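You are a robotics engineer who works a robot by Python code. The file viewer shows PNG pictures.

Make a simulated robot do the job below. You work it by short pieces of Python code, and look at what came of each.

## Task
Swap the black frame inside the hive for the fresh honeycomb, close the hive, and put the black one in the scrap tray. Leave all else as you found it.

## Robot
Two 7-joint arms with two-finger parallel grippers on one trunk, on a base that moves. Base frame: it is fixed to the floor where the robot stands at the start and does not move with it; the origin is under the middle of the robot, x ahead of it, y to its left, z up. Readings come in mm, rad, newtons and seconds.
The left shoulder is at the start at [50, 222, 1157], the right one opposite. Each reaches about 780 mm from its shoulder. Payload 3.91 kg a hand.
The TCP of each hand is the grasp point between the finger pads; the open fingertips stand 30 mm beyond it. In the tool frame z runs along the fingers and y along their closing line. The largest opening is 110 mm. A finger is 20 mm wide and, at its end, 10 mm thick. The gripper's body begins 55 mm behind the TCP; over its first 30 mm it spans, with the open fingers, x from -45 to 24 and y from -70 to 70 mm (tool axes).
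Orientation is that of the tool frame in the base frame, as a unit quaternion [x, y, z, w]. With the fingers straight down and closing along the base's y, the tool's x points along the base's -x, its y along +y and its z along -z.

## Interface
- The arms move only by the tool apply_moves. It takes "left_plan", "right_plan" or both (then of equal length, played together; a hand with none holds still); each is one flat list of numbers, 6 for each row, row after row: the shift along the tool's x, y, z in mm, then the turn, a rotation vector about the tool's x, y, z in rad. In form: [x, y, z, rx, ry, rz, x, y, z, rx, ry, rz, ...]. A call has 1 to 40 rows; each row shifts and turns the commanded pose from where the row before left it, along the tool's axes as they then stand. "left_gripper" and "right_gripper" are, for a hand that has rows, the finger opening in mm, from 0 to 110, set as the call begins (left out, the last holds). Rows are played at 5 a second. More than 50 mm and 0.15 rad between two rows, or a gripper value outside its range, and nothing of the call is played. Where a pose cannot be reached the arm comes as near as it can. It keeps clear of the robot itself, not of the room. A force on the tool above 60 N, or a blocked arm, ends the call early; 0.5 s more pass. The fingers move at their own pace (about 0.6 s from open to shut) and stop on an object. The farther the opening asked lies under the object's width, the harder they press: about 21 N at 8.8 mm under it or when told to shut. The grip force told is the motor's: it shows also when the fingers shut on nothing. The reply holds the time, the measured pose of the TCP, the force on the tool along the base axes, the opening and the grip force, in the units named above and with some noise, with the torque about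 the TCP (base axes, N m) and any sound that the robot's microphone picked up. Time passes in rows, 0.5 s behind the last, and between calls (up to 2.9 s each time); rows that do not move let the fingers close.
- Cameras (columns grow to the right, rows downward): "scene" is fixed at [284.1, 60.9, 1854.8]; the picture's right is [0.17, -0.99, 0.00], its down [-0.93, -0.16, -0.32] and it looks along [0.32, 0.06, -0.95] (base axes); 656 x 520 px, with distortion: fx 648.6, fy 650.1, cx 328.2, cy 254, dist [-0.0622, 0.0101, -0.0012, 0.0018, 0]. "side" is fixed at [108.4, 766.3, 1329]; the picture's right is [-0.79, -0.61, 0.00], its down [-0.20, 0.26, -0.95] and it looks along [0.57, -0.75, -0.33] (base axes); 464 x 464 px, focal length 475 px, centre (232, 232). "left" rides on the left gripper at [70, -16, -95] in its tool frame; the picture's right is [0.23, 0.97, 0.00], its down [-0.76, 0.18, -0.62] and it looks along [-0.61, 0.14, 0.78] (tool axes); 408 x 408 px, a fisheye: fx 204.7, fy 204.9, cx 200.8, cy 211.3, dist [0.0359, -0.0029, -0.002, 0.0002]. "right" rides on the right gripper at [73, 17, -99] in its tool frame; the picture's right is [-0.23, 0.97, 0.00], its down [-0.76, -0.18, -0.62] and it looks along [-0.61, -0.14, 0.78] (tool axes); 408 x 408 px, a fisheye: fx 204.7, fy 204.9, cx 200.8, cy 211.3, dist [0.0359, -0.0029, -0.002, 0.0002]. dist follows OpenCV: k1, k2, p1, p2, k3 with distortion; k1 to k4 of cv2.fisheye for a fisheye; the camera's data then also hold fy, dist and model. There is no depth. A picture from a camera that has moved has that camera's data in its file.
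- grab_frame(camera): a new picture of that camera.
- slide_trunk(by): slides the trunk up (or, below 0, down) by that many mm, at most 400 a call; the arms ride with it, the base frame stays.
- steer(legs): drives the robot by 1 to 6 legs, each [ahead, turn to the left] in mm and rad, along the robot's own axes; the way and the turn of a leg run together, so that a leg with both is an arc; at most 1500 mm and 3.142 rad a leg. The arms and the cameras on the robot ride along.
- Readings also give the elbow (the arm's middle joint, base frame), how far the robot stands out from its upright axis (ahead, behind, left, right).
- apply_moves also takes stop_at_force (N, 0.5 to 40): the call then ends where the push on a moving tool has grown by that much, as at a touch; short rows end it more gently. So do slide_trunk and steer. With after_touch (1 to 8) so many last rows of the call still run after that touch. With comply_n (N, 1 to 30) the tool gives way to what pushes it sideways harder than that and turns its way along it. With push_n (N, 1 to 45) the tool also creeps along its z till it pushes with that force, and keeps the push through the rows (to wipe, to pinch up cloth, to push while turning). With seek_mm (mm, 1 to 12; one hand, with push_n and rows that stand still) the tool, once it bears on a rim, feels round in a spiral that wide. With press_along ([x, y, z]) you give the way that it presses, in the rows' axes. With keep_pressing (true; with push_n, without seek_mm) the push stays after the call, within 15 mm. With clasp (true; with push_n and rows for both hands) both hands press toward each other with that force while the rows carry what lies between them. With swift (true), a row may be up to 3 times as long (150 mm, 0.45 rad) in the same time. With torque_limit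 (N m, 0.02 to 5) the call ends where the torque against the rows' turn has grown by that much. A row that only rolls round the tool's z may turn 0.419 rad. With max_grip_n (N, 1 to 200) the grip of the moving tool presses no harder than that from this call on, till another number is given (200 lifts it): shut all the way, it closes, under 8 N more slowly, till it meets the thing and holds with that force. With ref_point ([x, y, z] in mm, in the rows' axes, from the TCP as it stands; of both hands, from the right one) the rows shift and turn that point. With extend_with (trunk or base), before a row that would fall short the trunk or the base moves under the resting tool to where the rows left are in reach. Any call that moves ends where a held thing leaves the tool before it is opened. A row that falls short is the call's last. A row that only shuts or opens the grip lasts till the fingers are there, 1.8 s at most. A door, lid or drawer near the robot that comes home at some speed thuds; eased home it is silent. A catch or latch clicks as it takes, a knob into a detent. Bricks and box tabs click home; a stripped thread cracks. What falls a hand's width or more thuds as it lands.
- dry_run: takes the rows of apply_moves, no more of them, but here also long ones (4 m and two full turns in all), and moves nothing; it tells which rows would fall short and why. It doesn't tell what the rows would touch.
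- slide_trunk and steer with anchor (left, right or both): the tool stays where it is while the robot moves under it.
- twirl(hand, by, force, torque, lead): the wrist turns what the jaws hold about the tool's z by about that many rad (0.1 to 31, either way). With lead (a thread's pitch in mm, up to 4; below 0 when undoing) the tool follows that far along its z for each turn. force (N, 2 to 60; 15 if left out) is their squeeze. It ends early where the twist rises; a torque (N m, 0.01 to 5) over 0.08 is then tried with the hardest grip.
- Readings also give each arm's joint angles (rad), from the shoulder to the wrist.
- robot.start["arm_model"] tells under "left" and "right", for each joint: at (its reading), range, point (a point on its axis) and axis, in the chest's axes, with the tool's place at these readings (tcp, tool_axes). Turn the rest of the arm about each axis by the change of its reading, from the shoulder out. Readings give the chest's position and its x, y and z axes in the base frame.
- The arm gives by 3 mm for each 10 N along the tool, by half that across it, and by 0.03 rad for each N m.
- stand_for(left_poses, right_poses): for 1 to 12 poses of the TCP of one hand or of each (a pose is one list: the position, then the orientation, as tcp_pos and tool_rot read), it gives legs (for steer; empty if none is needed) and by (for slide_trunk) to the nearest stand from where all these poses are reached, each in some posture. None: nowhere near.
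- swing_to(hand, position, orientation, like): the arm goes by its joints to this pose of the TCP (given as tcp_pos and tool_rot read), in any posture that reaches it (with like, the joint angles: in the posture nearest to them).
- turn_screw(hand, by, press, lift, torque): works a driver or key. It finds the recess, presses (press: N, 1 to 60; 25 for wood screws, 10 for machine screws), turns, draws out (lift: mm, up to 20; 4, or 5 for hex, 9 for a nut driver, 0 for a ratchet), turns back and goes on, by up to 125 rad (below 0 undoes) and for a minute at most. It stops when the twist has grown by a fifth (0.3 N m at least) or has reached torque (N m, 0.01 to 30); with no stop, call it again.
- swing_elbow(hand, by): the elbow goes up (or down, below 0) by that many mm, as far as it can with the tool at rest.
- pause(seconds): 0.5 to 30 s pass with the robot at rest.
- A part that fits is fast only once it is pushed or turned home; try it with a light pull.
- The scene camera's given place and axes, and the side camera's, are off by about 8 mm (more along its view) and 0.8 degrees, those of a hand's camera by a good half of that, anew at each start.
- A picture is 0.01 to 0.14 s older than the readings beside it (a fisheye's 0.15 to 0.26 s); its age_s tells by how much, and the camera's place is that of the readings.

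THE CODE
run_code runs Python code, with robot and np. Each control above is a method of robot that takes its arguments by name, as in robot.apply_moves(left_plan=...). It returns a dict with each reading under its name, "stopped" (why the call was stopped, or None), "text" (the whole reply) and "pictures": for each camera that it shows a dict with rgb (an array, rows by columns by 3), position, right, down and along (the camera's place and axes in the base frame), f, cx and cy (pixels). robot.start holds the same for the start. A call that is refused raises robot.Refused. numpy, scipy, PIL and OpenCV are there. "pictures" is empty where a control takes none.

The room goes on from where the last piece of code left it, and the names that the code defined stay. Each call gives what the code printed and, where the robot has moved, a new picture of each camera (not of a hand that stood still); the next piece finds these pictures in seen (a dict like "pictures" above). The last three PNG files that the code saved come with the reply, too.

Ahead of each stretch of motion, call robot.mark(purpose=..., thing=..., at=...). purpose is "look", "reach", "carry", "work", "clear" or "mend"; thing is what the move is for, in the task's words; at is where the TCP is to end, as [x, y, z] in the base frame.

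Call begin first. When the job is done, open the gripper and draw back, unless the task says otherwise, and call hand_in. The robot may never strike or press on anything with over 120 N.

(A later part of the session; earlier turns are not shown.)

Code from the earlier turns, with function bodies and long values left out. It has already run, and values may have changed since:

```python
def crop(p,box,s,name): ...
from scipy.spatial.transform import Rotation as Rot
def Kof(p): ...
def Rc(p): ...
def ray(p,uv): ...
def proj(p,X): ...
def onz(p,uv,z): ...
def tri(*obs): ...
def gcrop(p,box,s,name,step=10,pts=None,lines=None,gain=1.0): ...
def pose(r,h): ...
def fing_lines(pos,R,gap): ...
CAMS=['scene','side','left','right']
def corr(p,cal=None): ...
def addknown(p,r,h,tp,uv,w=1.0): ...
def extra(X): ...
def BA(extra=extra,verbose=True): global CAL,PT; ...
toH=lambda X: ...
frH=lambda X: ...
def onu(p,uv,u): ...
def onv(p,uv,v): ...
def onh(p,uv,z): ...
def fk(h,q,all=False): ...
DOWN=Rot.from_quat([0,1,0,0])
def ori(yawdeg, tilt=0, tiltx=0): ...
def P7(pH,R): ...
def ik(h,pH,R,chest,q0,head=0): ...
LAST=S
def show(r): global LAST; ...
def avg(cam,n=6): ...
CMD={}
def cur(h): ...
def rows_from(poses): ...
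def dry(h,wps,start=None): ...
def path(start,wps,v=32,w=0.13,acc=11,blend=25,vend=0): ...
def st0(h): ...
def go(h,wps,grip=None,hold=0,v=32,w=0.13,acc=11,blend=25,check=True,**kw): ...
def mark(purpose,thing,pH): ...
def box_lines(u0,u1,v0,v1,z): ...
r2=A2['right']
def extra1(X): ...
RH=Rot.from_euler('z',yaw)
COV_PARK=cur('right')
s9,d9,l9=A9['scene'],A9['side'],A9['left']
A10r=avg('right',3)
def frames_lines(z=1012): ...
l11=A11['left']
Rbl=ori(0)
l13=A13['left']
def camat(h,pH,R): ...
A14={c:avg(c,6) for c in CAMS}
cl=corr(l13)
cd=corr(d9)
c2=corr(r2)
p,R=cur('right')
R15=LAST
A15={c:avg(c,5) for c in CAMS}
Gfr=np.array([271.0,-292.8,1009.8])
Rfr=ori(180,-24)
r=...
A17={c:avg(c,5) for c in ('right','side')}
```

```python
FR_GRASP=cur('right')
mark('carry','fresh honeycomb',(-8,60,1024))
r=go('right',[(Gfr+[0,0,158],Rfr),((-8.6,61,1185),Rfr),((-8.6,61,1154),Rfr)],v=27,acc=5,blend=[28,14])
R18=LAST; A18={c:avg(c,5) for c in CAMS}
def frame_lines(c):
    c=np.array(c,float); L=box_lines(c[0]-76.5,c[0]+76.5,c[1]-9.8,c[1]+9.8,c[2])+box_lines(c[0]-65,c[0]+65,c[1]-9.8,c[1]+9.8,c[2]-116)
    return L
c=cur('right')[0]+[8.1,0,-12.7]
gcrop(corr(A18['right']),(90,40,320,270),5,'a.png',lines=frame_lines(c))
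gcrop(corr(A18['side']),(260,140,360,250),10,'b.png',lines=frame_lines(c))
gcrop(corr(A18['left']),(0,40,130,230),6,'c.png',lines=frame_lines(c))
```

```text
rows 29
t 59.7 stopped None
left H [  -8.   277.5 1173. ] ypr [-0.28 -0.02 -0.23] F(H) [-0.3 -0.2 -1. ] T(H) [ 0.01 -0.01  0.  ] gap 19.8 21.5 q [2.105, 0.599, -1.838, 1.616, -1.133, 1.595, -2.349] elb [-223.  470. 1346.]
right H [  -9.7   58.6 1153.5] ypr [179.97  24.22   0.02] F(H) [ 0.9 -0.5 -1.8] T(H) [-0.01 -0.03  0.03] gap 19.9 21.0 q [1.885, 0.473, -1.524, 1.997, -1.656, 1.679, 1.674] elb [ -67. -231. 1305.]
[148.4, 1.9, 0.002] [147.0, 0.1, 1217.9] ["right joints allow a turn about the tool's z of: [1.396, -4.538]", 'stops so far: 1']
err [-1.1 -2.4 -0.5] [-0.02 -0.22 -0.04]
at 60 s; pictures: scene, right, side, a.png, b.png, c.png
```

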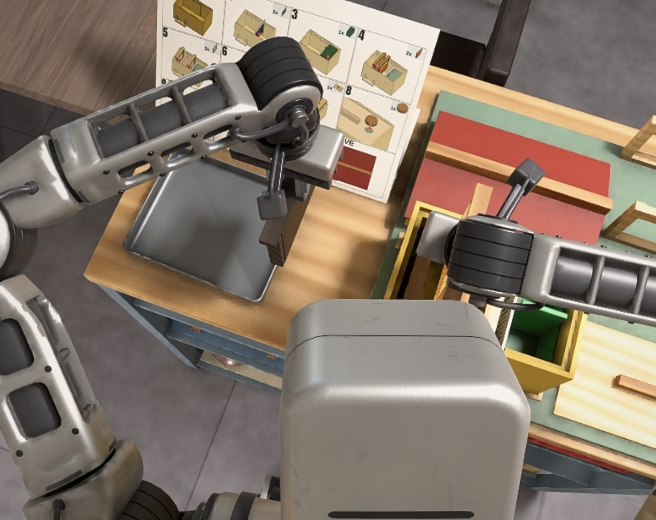

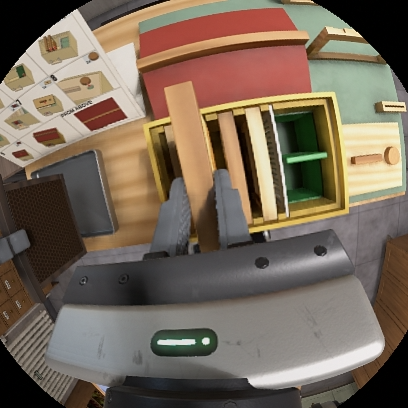

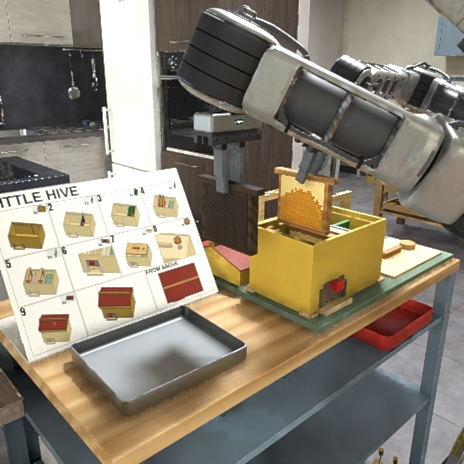

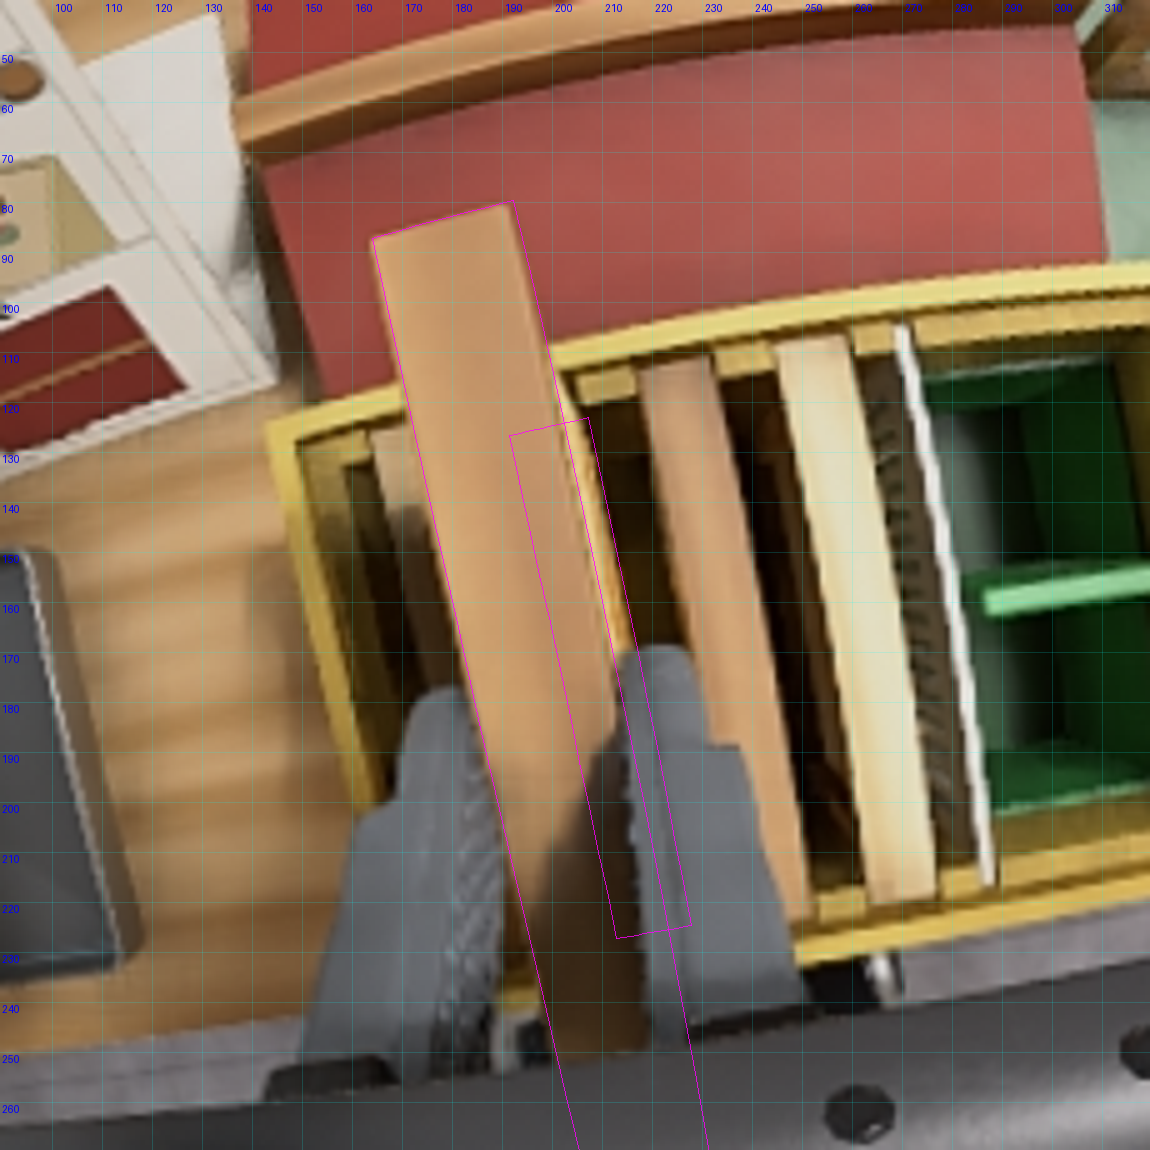

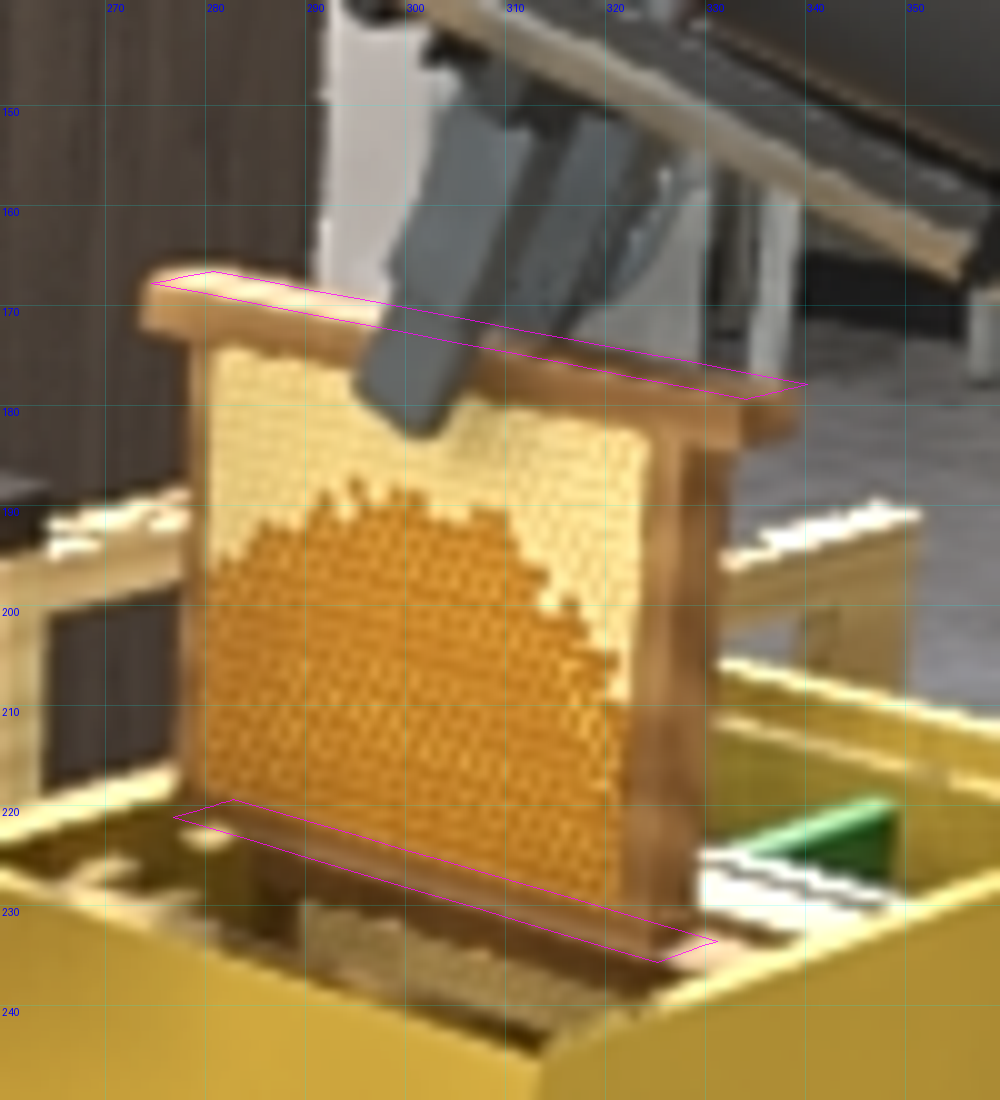

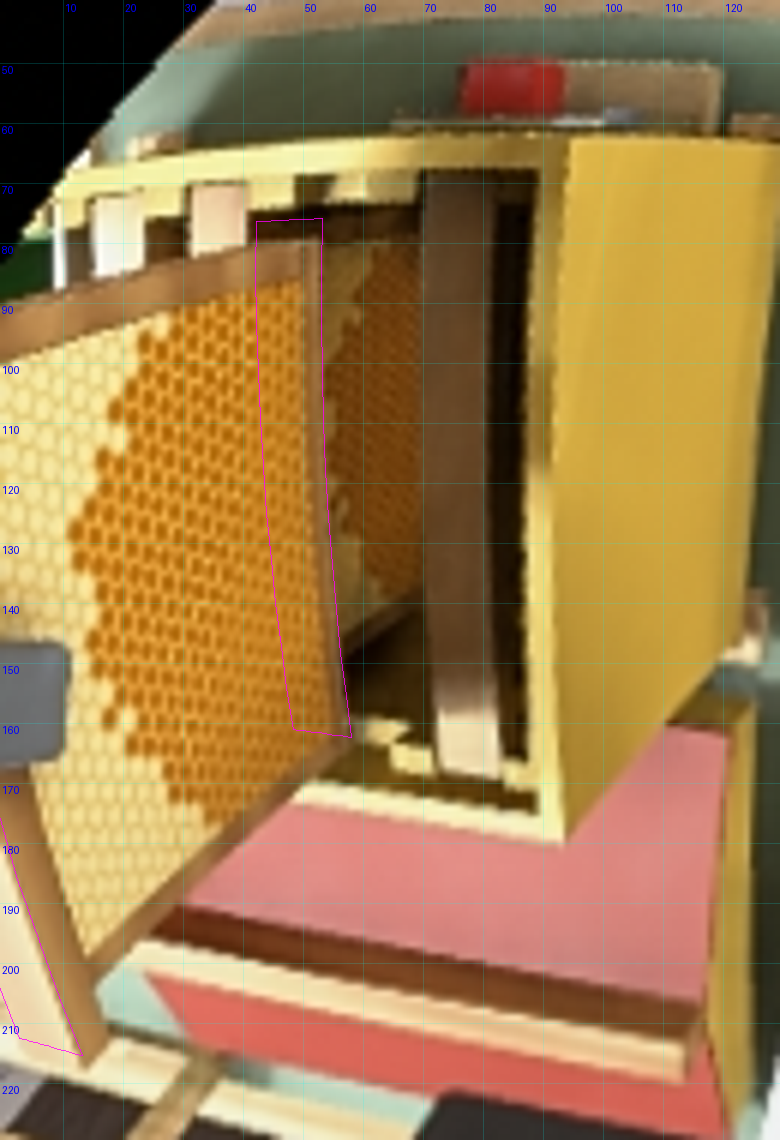

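```python
CMD.clear(); Rfr=ori(180,-23.95)
r=go('right',[((-9,60.1,1135),Rfr),((-9,60.1,1050),Rfr)],v=15,acc=4,blend=6)
R19=LAST; A19={c:avg(c,6) for c in CAMS}
c=cur('right')[0]+[8.1,0,-12.7]
gcrop(corr(A19['right']),(110,50,290,270),6,'a.png',lines=frame_lines(c)[:4]+box_lines(-77.8,77.8,-122.6,122.6,1024.3)+box_lines(-76.5,76.5,14.4,33.9,1011)+box_lines(-76.5,76.5,86.2,105.7,1011))
gcrop(corr(A19['left']),(0,55,110,195),9,'b.png',step=5,lines=frame_lines(c)[:4]+box_lines(-77.8,77.8,-122.6,122.6,1024.3))
gcrop(corr(A19['scene']),(410,195,520,305),10,'c.png',step=5,lines=frame_lines(c)[:4]+box_lines(-77.8,77.8,-122.6,122.6,1024.3))
```

```text
rows 11
t 62.3 stopped None
left H [  -8.   277.5 1173.1] ypr [-0.28 -0.02 -0.23] F(H) [ 0.1 -0.9 -0.8] T(H) [-0.01 -0.01  0.  ] gap 19.8 20.7 q [2.105, 0.599, -1.838, 1.616, -1.133, 1.597, -2.349] elb [-223.  470. 1346.]
right H [  -8.2   61.8 1049.3] ypr [179.97  24.34   0.01] F(H) [ 0.  -0.2 -1. ] T(H) [-0.01  0.03  0.01] gap 19.9 21.3 q [1.695, 0.469, -1.681, 2.058, -1.913, 1.553, 1.773] elb [ -55. -224. 1248.]
[148.4, 1.9, 0.002] [146.9, 0.1, 1217.9] ["right joints allow a turn about the tool's z of: [1.396, -4.887]", 'stops so far: 1']
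err [ 0.8  1.7 -0.7] [-0.01 -0.39 -0.04]
at 62 s; pictures: scene, right, side, a.png, b.png, c.png
```

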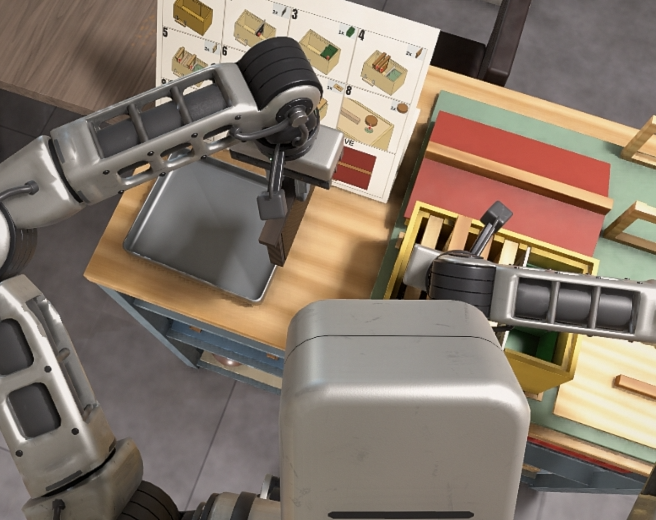

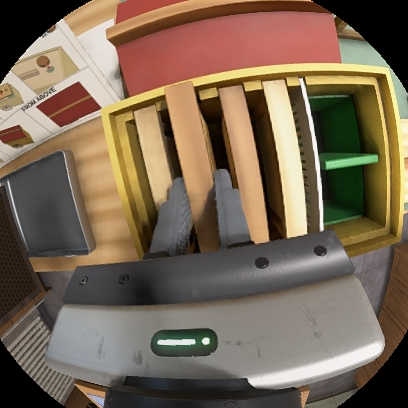

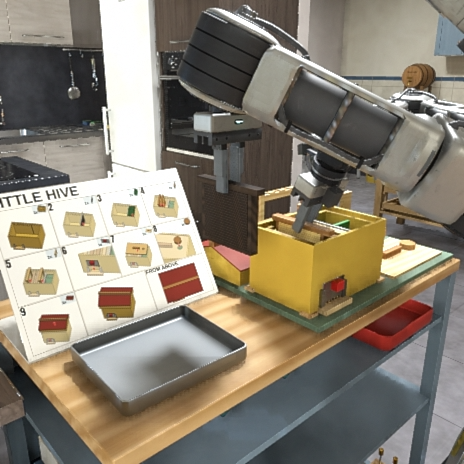

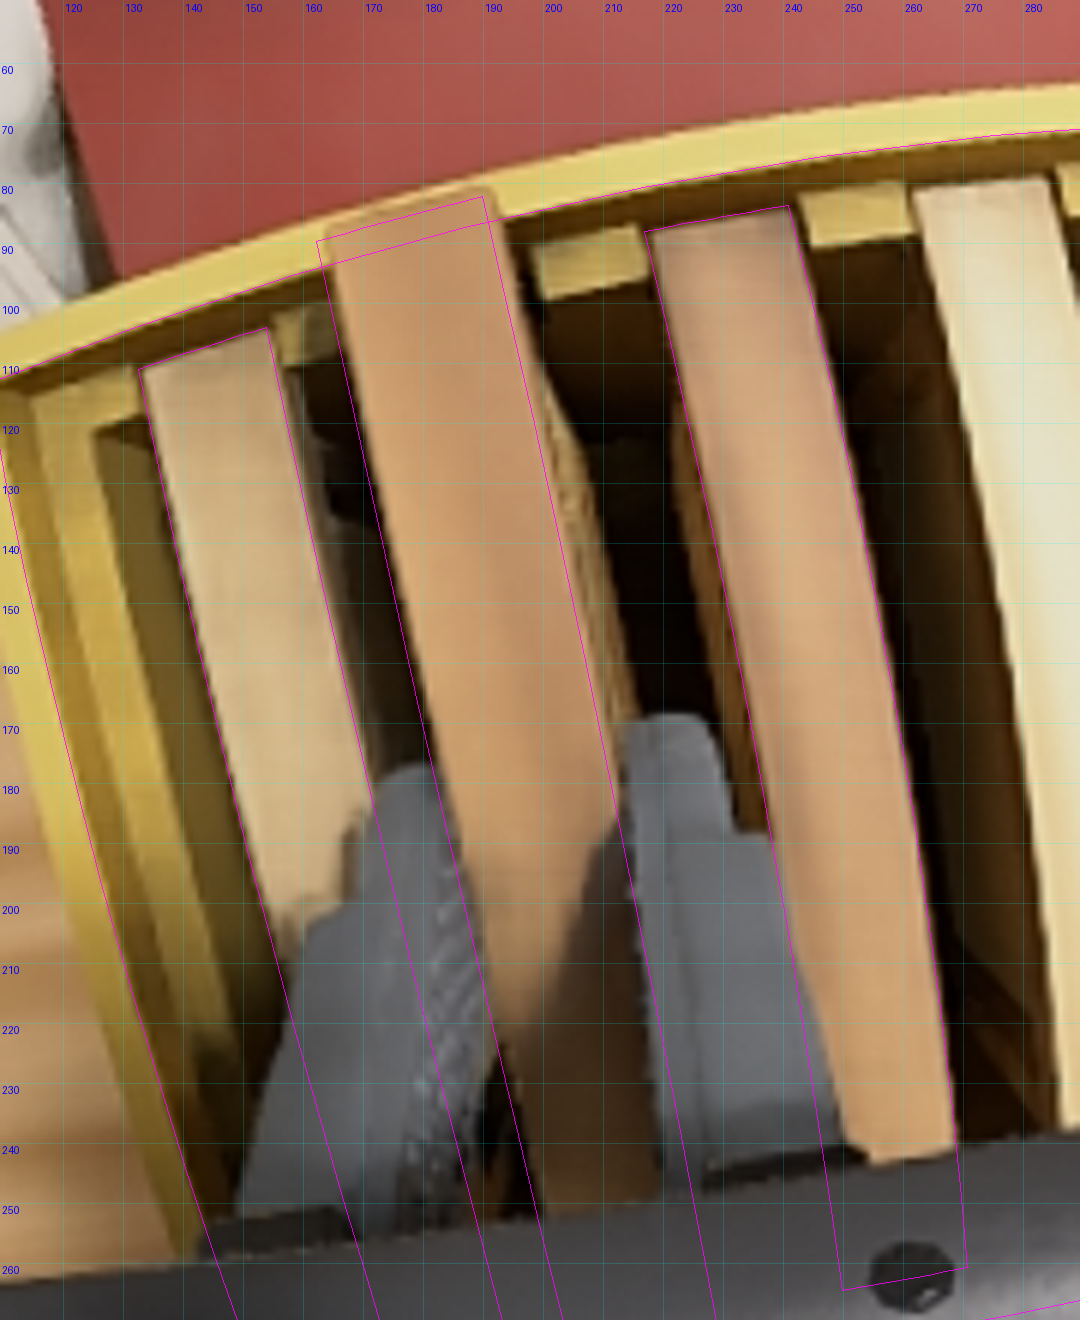

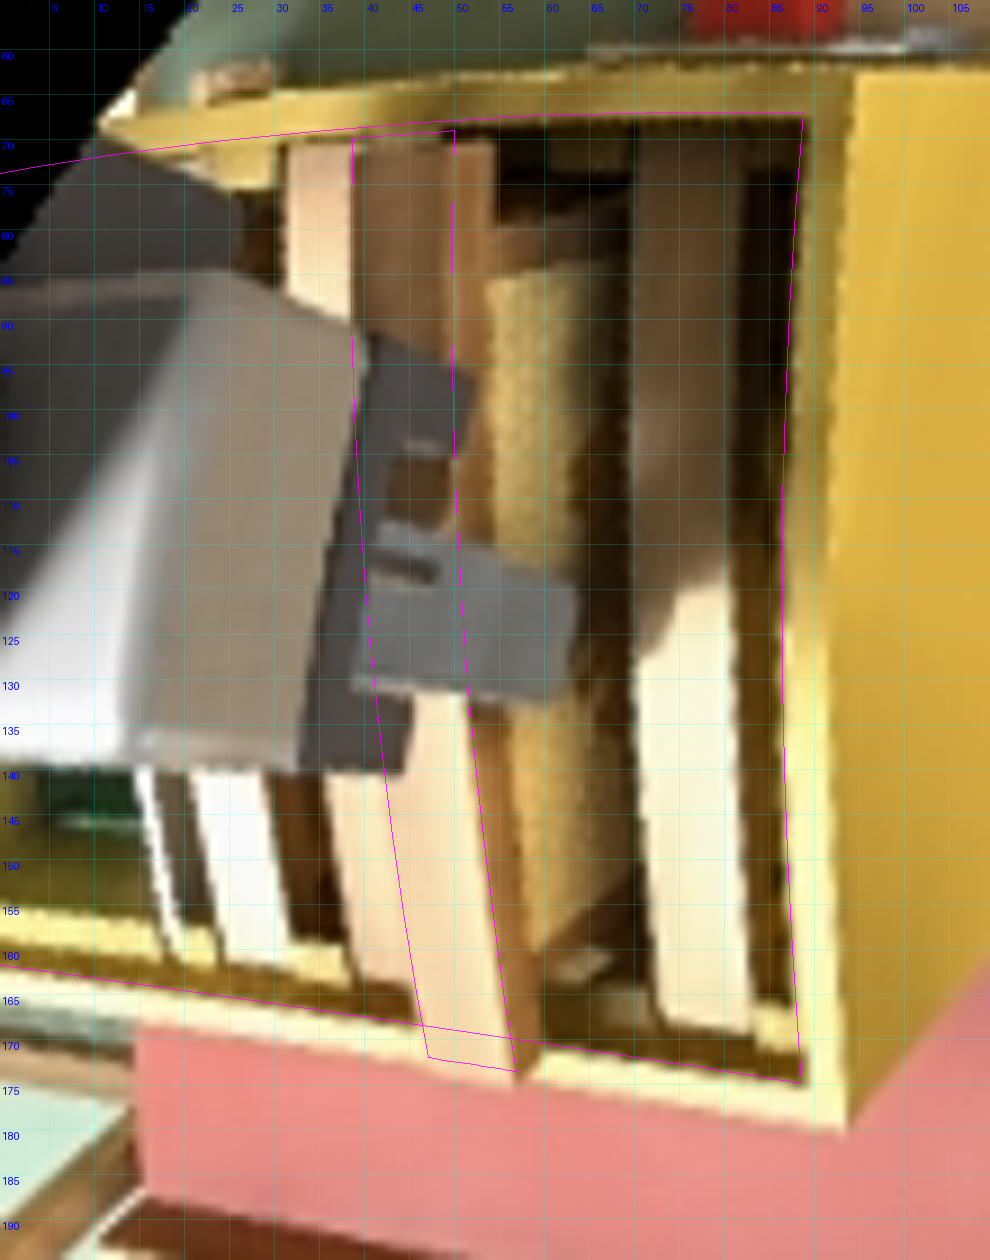

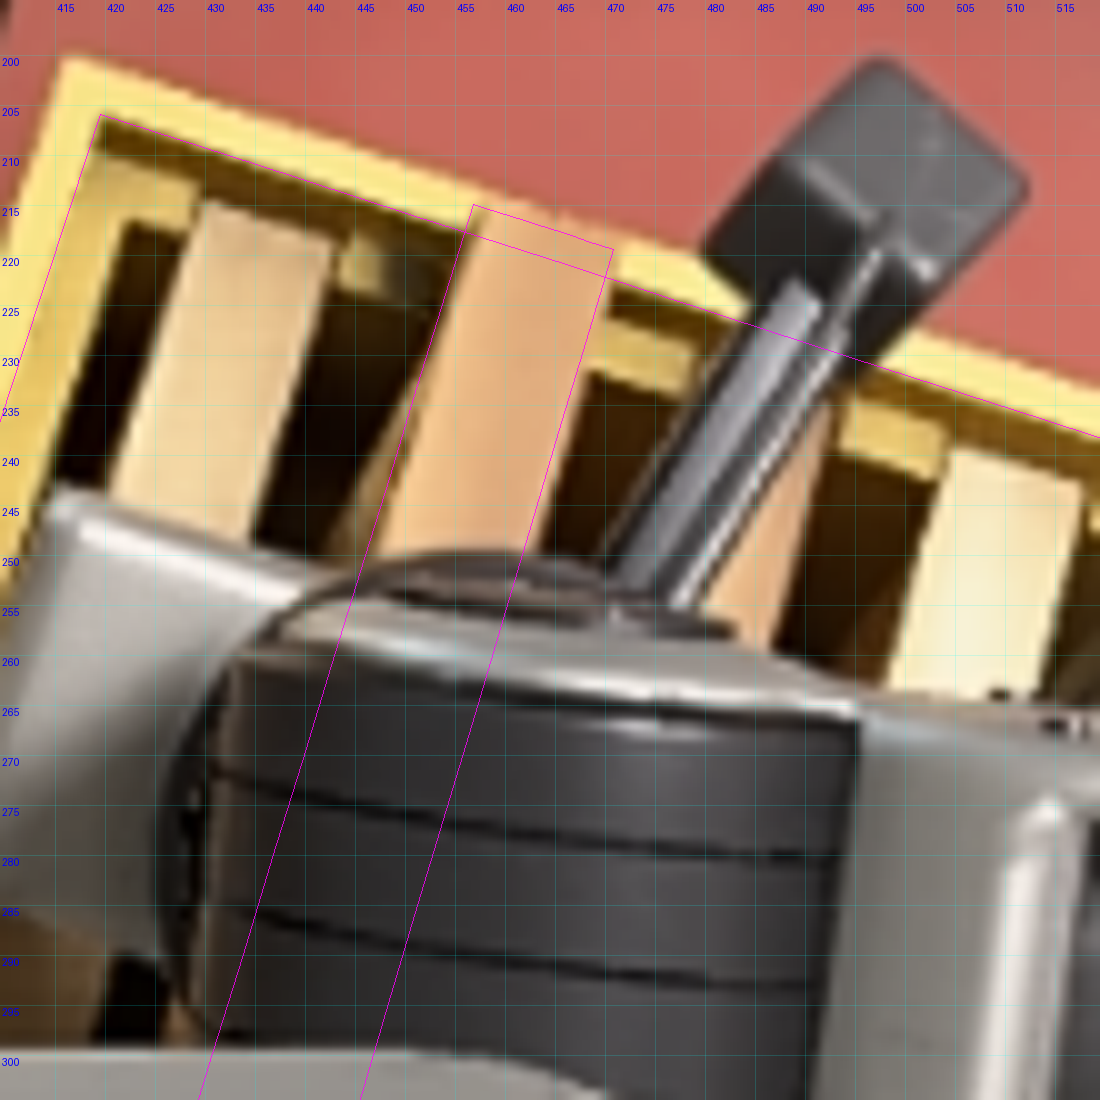

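```python
CMD.clear(); p,R=cur('right'); Rn=R*Rot.from_euler('y',np.radians(-0.25))
print((RH.inv()*Rn*DOWN.inv()).as_euler('ZYX',degrees=True))
r=go('right',[(p+[-0.8,-0.6,-2.5],Rn),(p+[-0.8,-0.6,-30],Rn)],v=3,acc=2.5,blend=1,stop_at_force=3.5)
R20=LAST; A20={c:avg(c,6) for c in CAMS}
c=np.array([0,60.1,1011])
gcrop(corr(A20['right']),(110,50,290,270),6,'a.png',lines=frame_lines(c)[:4])
gcrop(corr(A20['left']),(0,55,110,195),9,'b.png',step=5,lines=frame_lines(c)[:4])
gcrop(corr(A20['side']),(250,170,370,260),9,'c.png',step=5)
```

```text
[179.96846446  24.08509473   0.0128031 ]
rows 12
t 65.2 stopped stopped in row 12 (right hand): the force on the tool changed by as much as was asked; the commanded pose now lies on the row's line, as far along as the tool got
left H [  -8.2  277.4 1173.1] ypr [-0.28 -0.02 -0.23] F(H) [-1.2 -0.3 -1.3] T(H) [0.01 0.02 0.  ] gap 19.8 21.3 q [2.105, 0.599, -1.838, 1.616, -1.131, 1.597, -2.349] elb [-223.  470. 1346.]
right H [  -7.9   59.3 1023.3] ypr [179.87  23.86   0.03] F(H) [-0.4 -0.1 -0.6] T(H) [-0.01 -0.11 -0.02] gap 19.9 21.0 q [1.66, 0.464, -1.733, 2.056, -1.967, 1.513, 1.796] elb [ -55. -225. 1239.]
[148.4, 1.9, 0.002] [146.8, 0.1, 1217.8] ["right joints allow a turn about the tool's z of: [1.571, -4.887]", 'stops so far: 1', "stopped in row 12 (right hand): the force on the tool changed by as much as was asked; the commanded pose now lies on the row's line, as far along as the tool got"]
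at 65 s; pictures: scene, right, side, a.png, b.png, c.png
```

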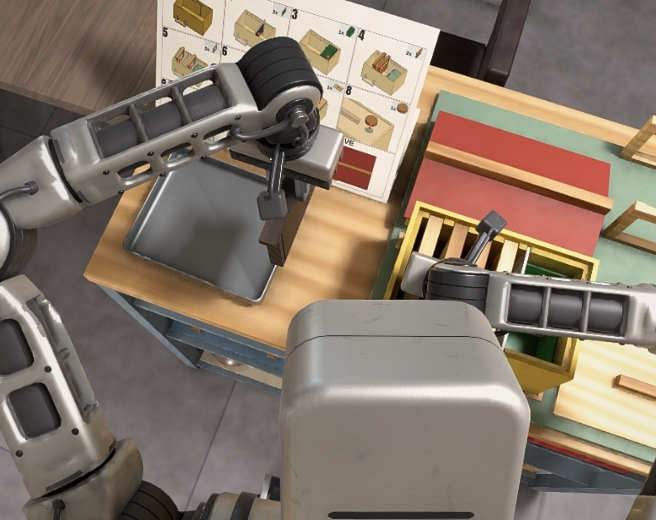

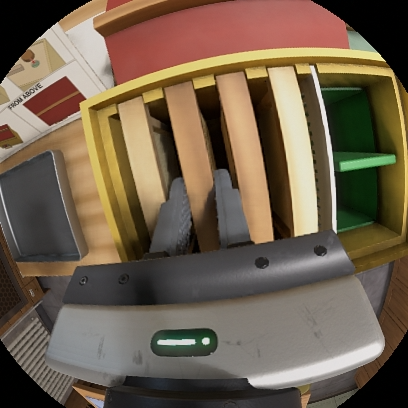

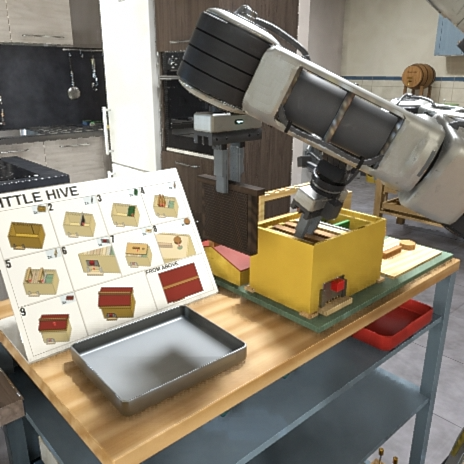

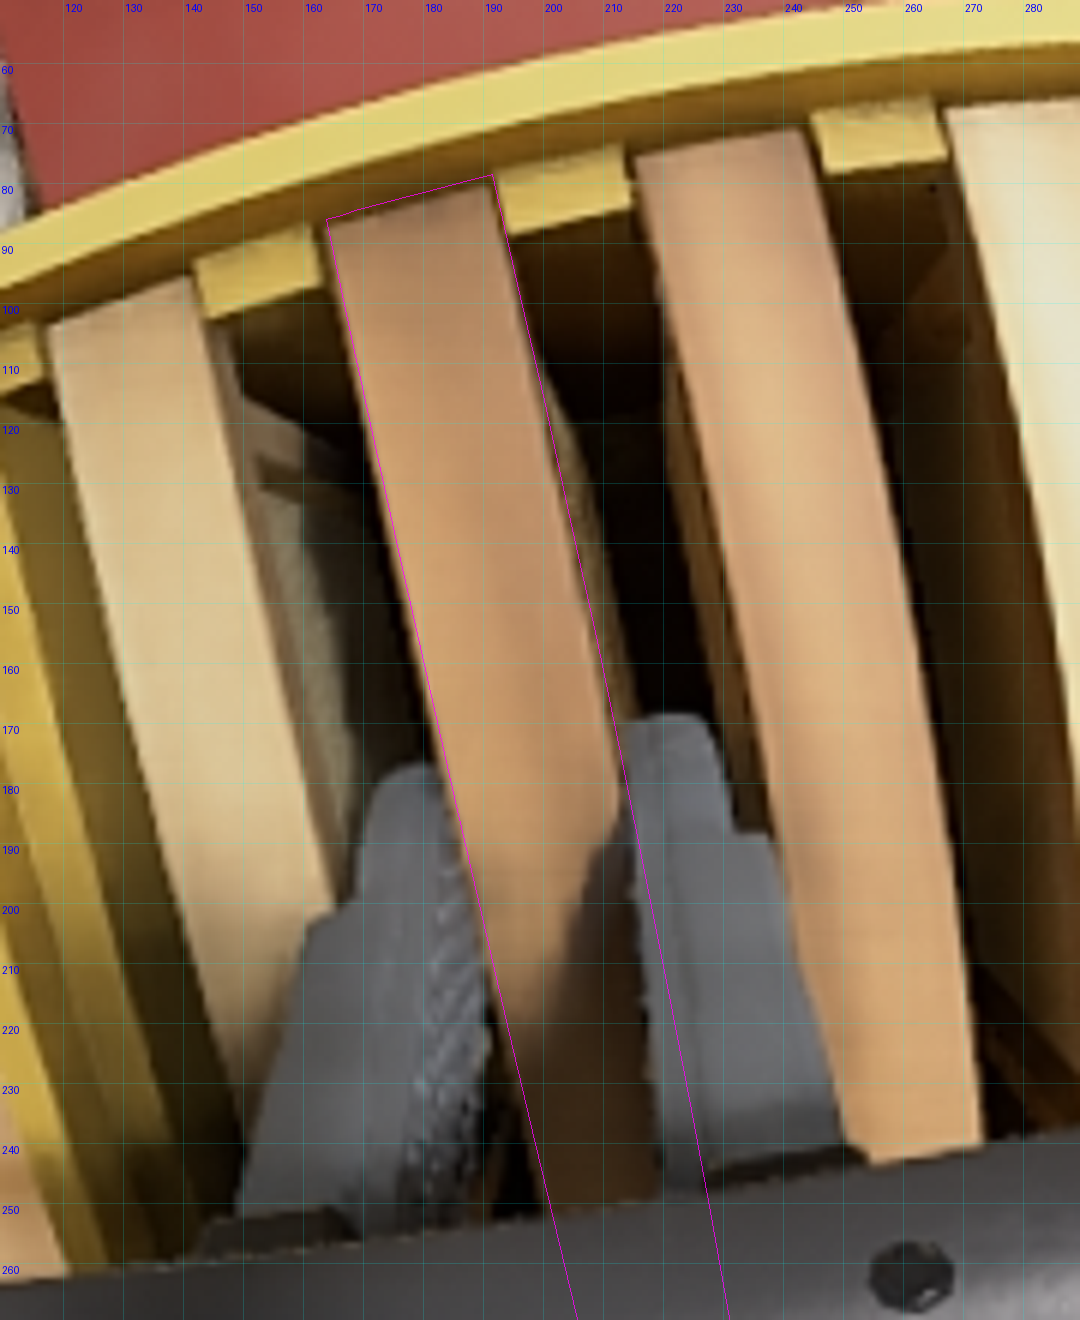

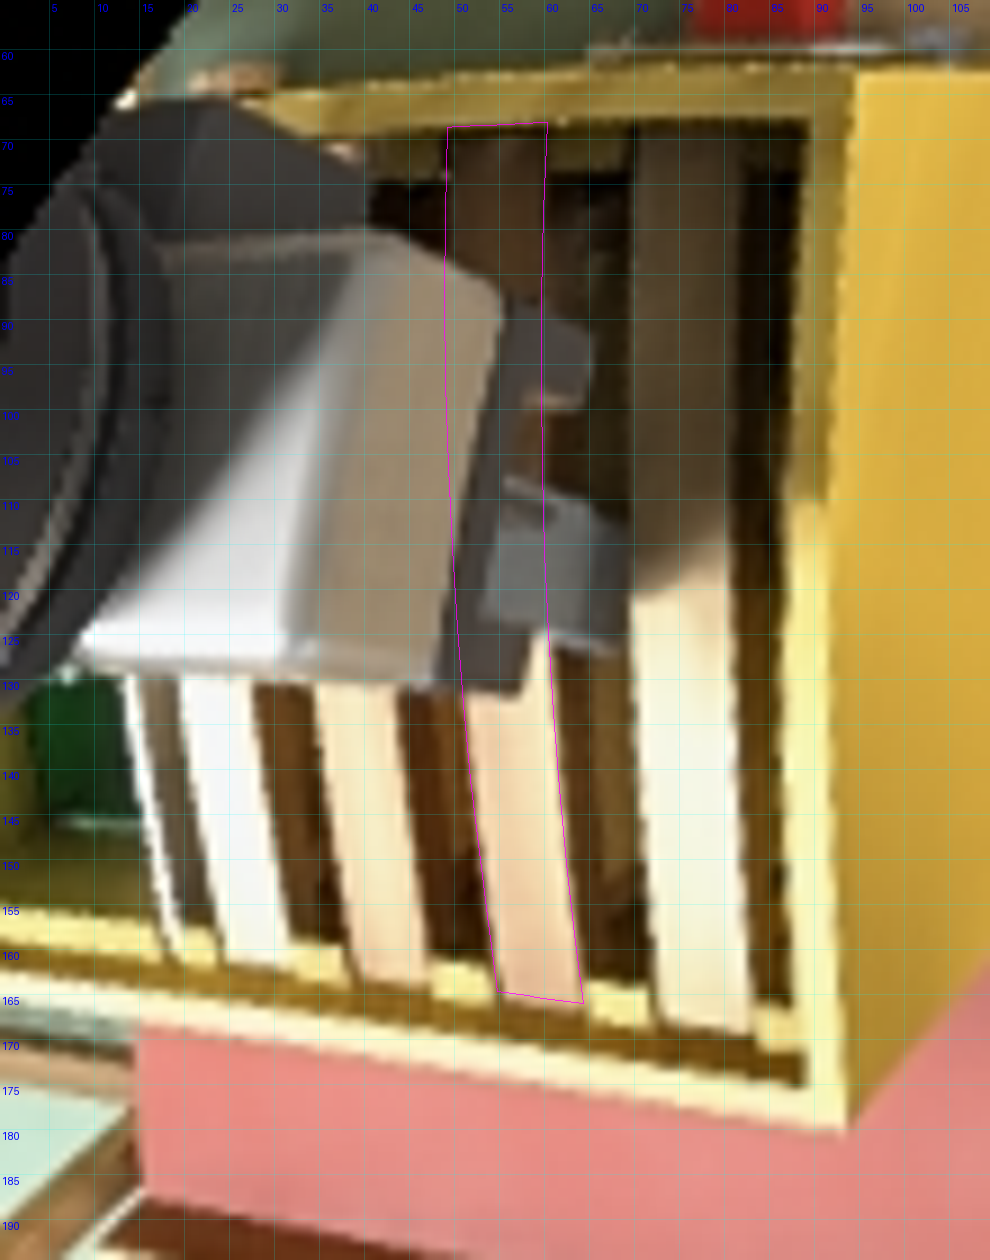

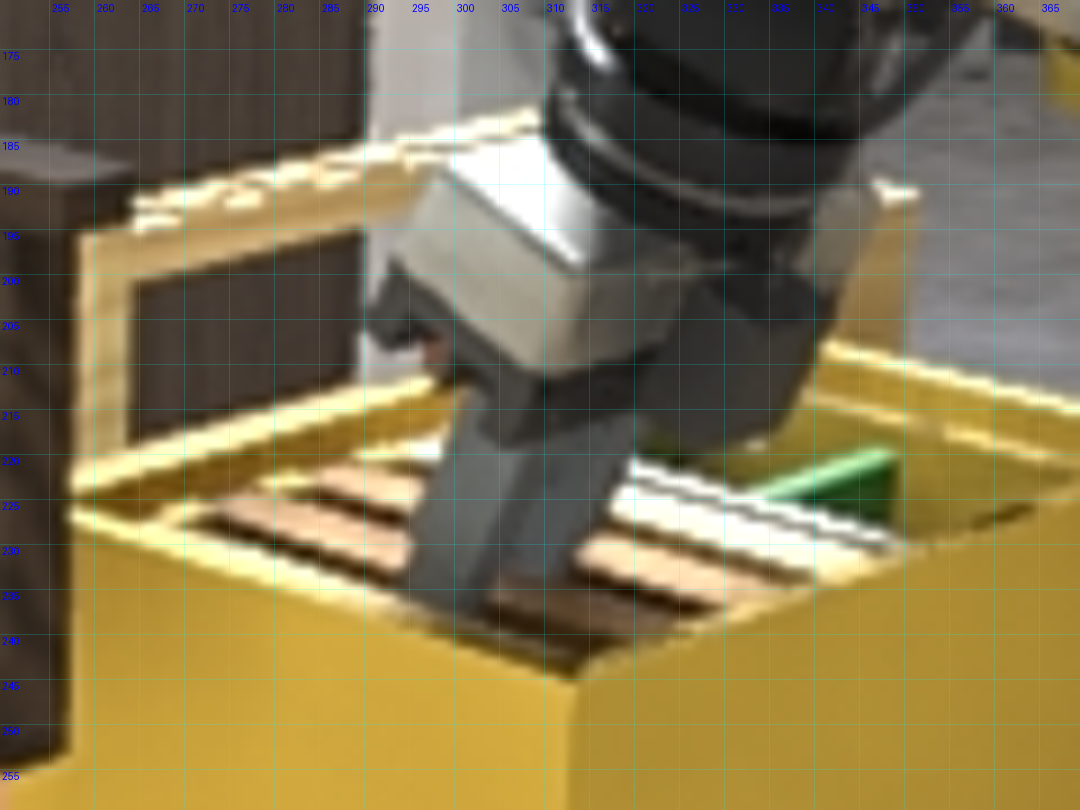

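```python
p,R=cur('right')
mark('clear','fresh honeycomb',p+[0,0,32])
r=go('right',[],grip=26,hold=1)
assert r['right_finger_gap']>23
r=go('right',[(p+[0,0.3,32],R)],v=14,acc=6)
mark('reach','inner cover',COV_PARK[0])
p,R=st0('right'); cp=COV_PARK[0]+[0,0.5,1.0]
r=go('right',[(p+[0,0,30],R),((cp[0],cp[1],1080),COV_PARK[1]),(cp,COV_PARK[1])],grip=40,v=31,acc=7,blend=[15,60])
R21=LAST; A21={c:avg(c,5) for c in CAMS}
gcrop(A21['scene'],(375,190,656,440),4.5,'a.png',step=0)
bl=np.dstack([A21['right']['rgb'][...,1],A10r['rgb'][...,1],A10r['rgb'][...,1]])
gcrop(bl,(20,0,360,280),4,'b.png',step=0)
print(COV_PARK[0])
```

```text
rows 1
t 65.8 stopped None
left H [  -8.1  277.5 1173.1] ypr [-0.28 -0.02 -0.23] F(H) [ 0.2 -0.2 -1.2] T(H) [0.01 0.01 0.02] gap 19.8 20.7 q [2.105, 0.599, -1.838, 1.616, -1.131, 1.597, -2.349] elb [-223.  470. 1346.]
right H [  -7.9   59.4 1023.2] ypr [179.87  23.86   0.03] F(H) [-0.3  0.9  0. ] T(H) [-0.    0.02  0.01] gap 25.7 0.1 q [1.658, 0.464, -1.733, 2.056, -1.967, 1.513, 1.796] elb [ -55. -225. 1239.]
[148.4, 1.9, 0.002] [146.9, 0.1, 1217.8] ["right joints allow a turn about the tool's z of: [1.571, -4.887]", 'stops so far: 1']
err [-0.   0.1 -0.1] [0. 0. 0.]
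rows 5
t 67.0 stopped None
left H [  -8.9  276.8 1171.8] ypr [-0.28 -0.02 -0.23] F(H) [-0.4 -0.1 -1.5] T(H) [ 0.03 -0.02 -0.02] gap 19.8 21.6 q [2.105, 0.599, -1.838, 1.616, -1.131, 1.597, -2.349] elb [-223.  470. 1346.]
right H [  -8.6   61.  1055.9] ypr [179.87  23.86   0.03] F(H) [ 0.5 -0.3 -1.4] T(H) [-0.03 -0.02  0.  ] gap 25.7 0.0 q [1.71, 0.469, -1.674, 2.059, -1.888, 1.559, 1.772] elb [ -55. -225. 1256.]
[148.4, 1.9, 0.002] [146.8, 0.0, 1217.8] ["right joints allow a turn about the tool's z of: [1.396, -4.712]", 'stops so far: 1']
err [-0.7  1.4  0.6] [0. 0. 0.]
rows 23
t 71.9 stopped None
left H [  -8.9  276.9 1171.8] ypr [-0.28 -0.02 -0.23] F(H) [ 1.1  0.3 -1.8] T(H) [ 0.01 -0.05 -0.01] gap 19.8 21.5 q [2.105, 0.599, -1.838, 1.616, -1.131, 1.597, -2.349] elb [-223.  470. 1346.]
right H [ -27.9 -283.2  916.6] ypr [-90.11   0.06  -0.25] F(H) [ 0.7 -0.6  0.2] T(H) [ 0.02 -0.03  0.  ] gap 39.6 0.0 q [1.381, 1.477, -1.758, 1.96, -1.733, 1.232, -0.89] elb [-248. -439. 1205.]
[148.4, 1.9, 0.002] [146.9, 0.1, 1217.7] ["right joints allow a turn about the tool's z of: [3.84, -2.094]", 'stops so far: 1']
err [-0.7  0.1 -0.3] [ 0.13  0.34 -0.  ]
[ -27.1578846  -283.78527949  915.9       ]
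at 72 s; pictures: scene, right, side, a.png, b.png
```

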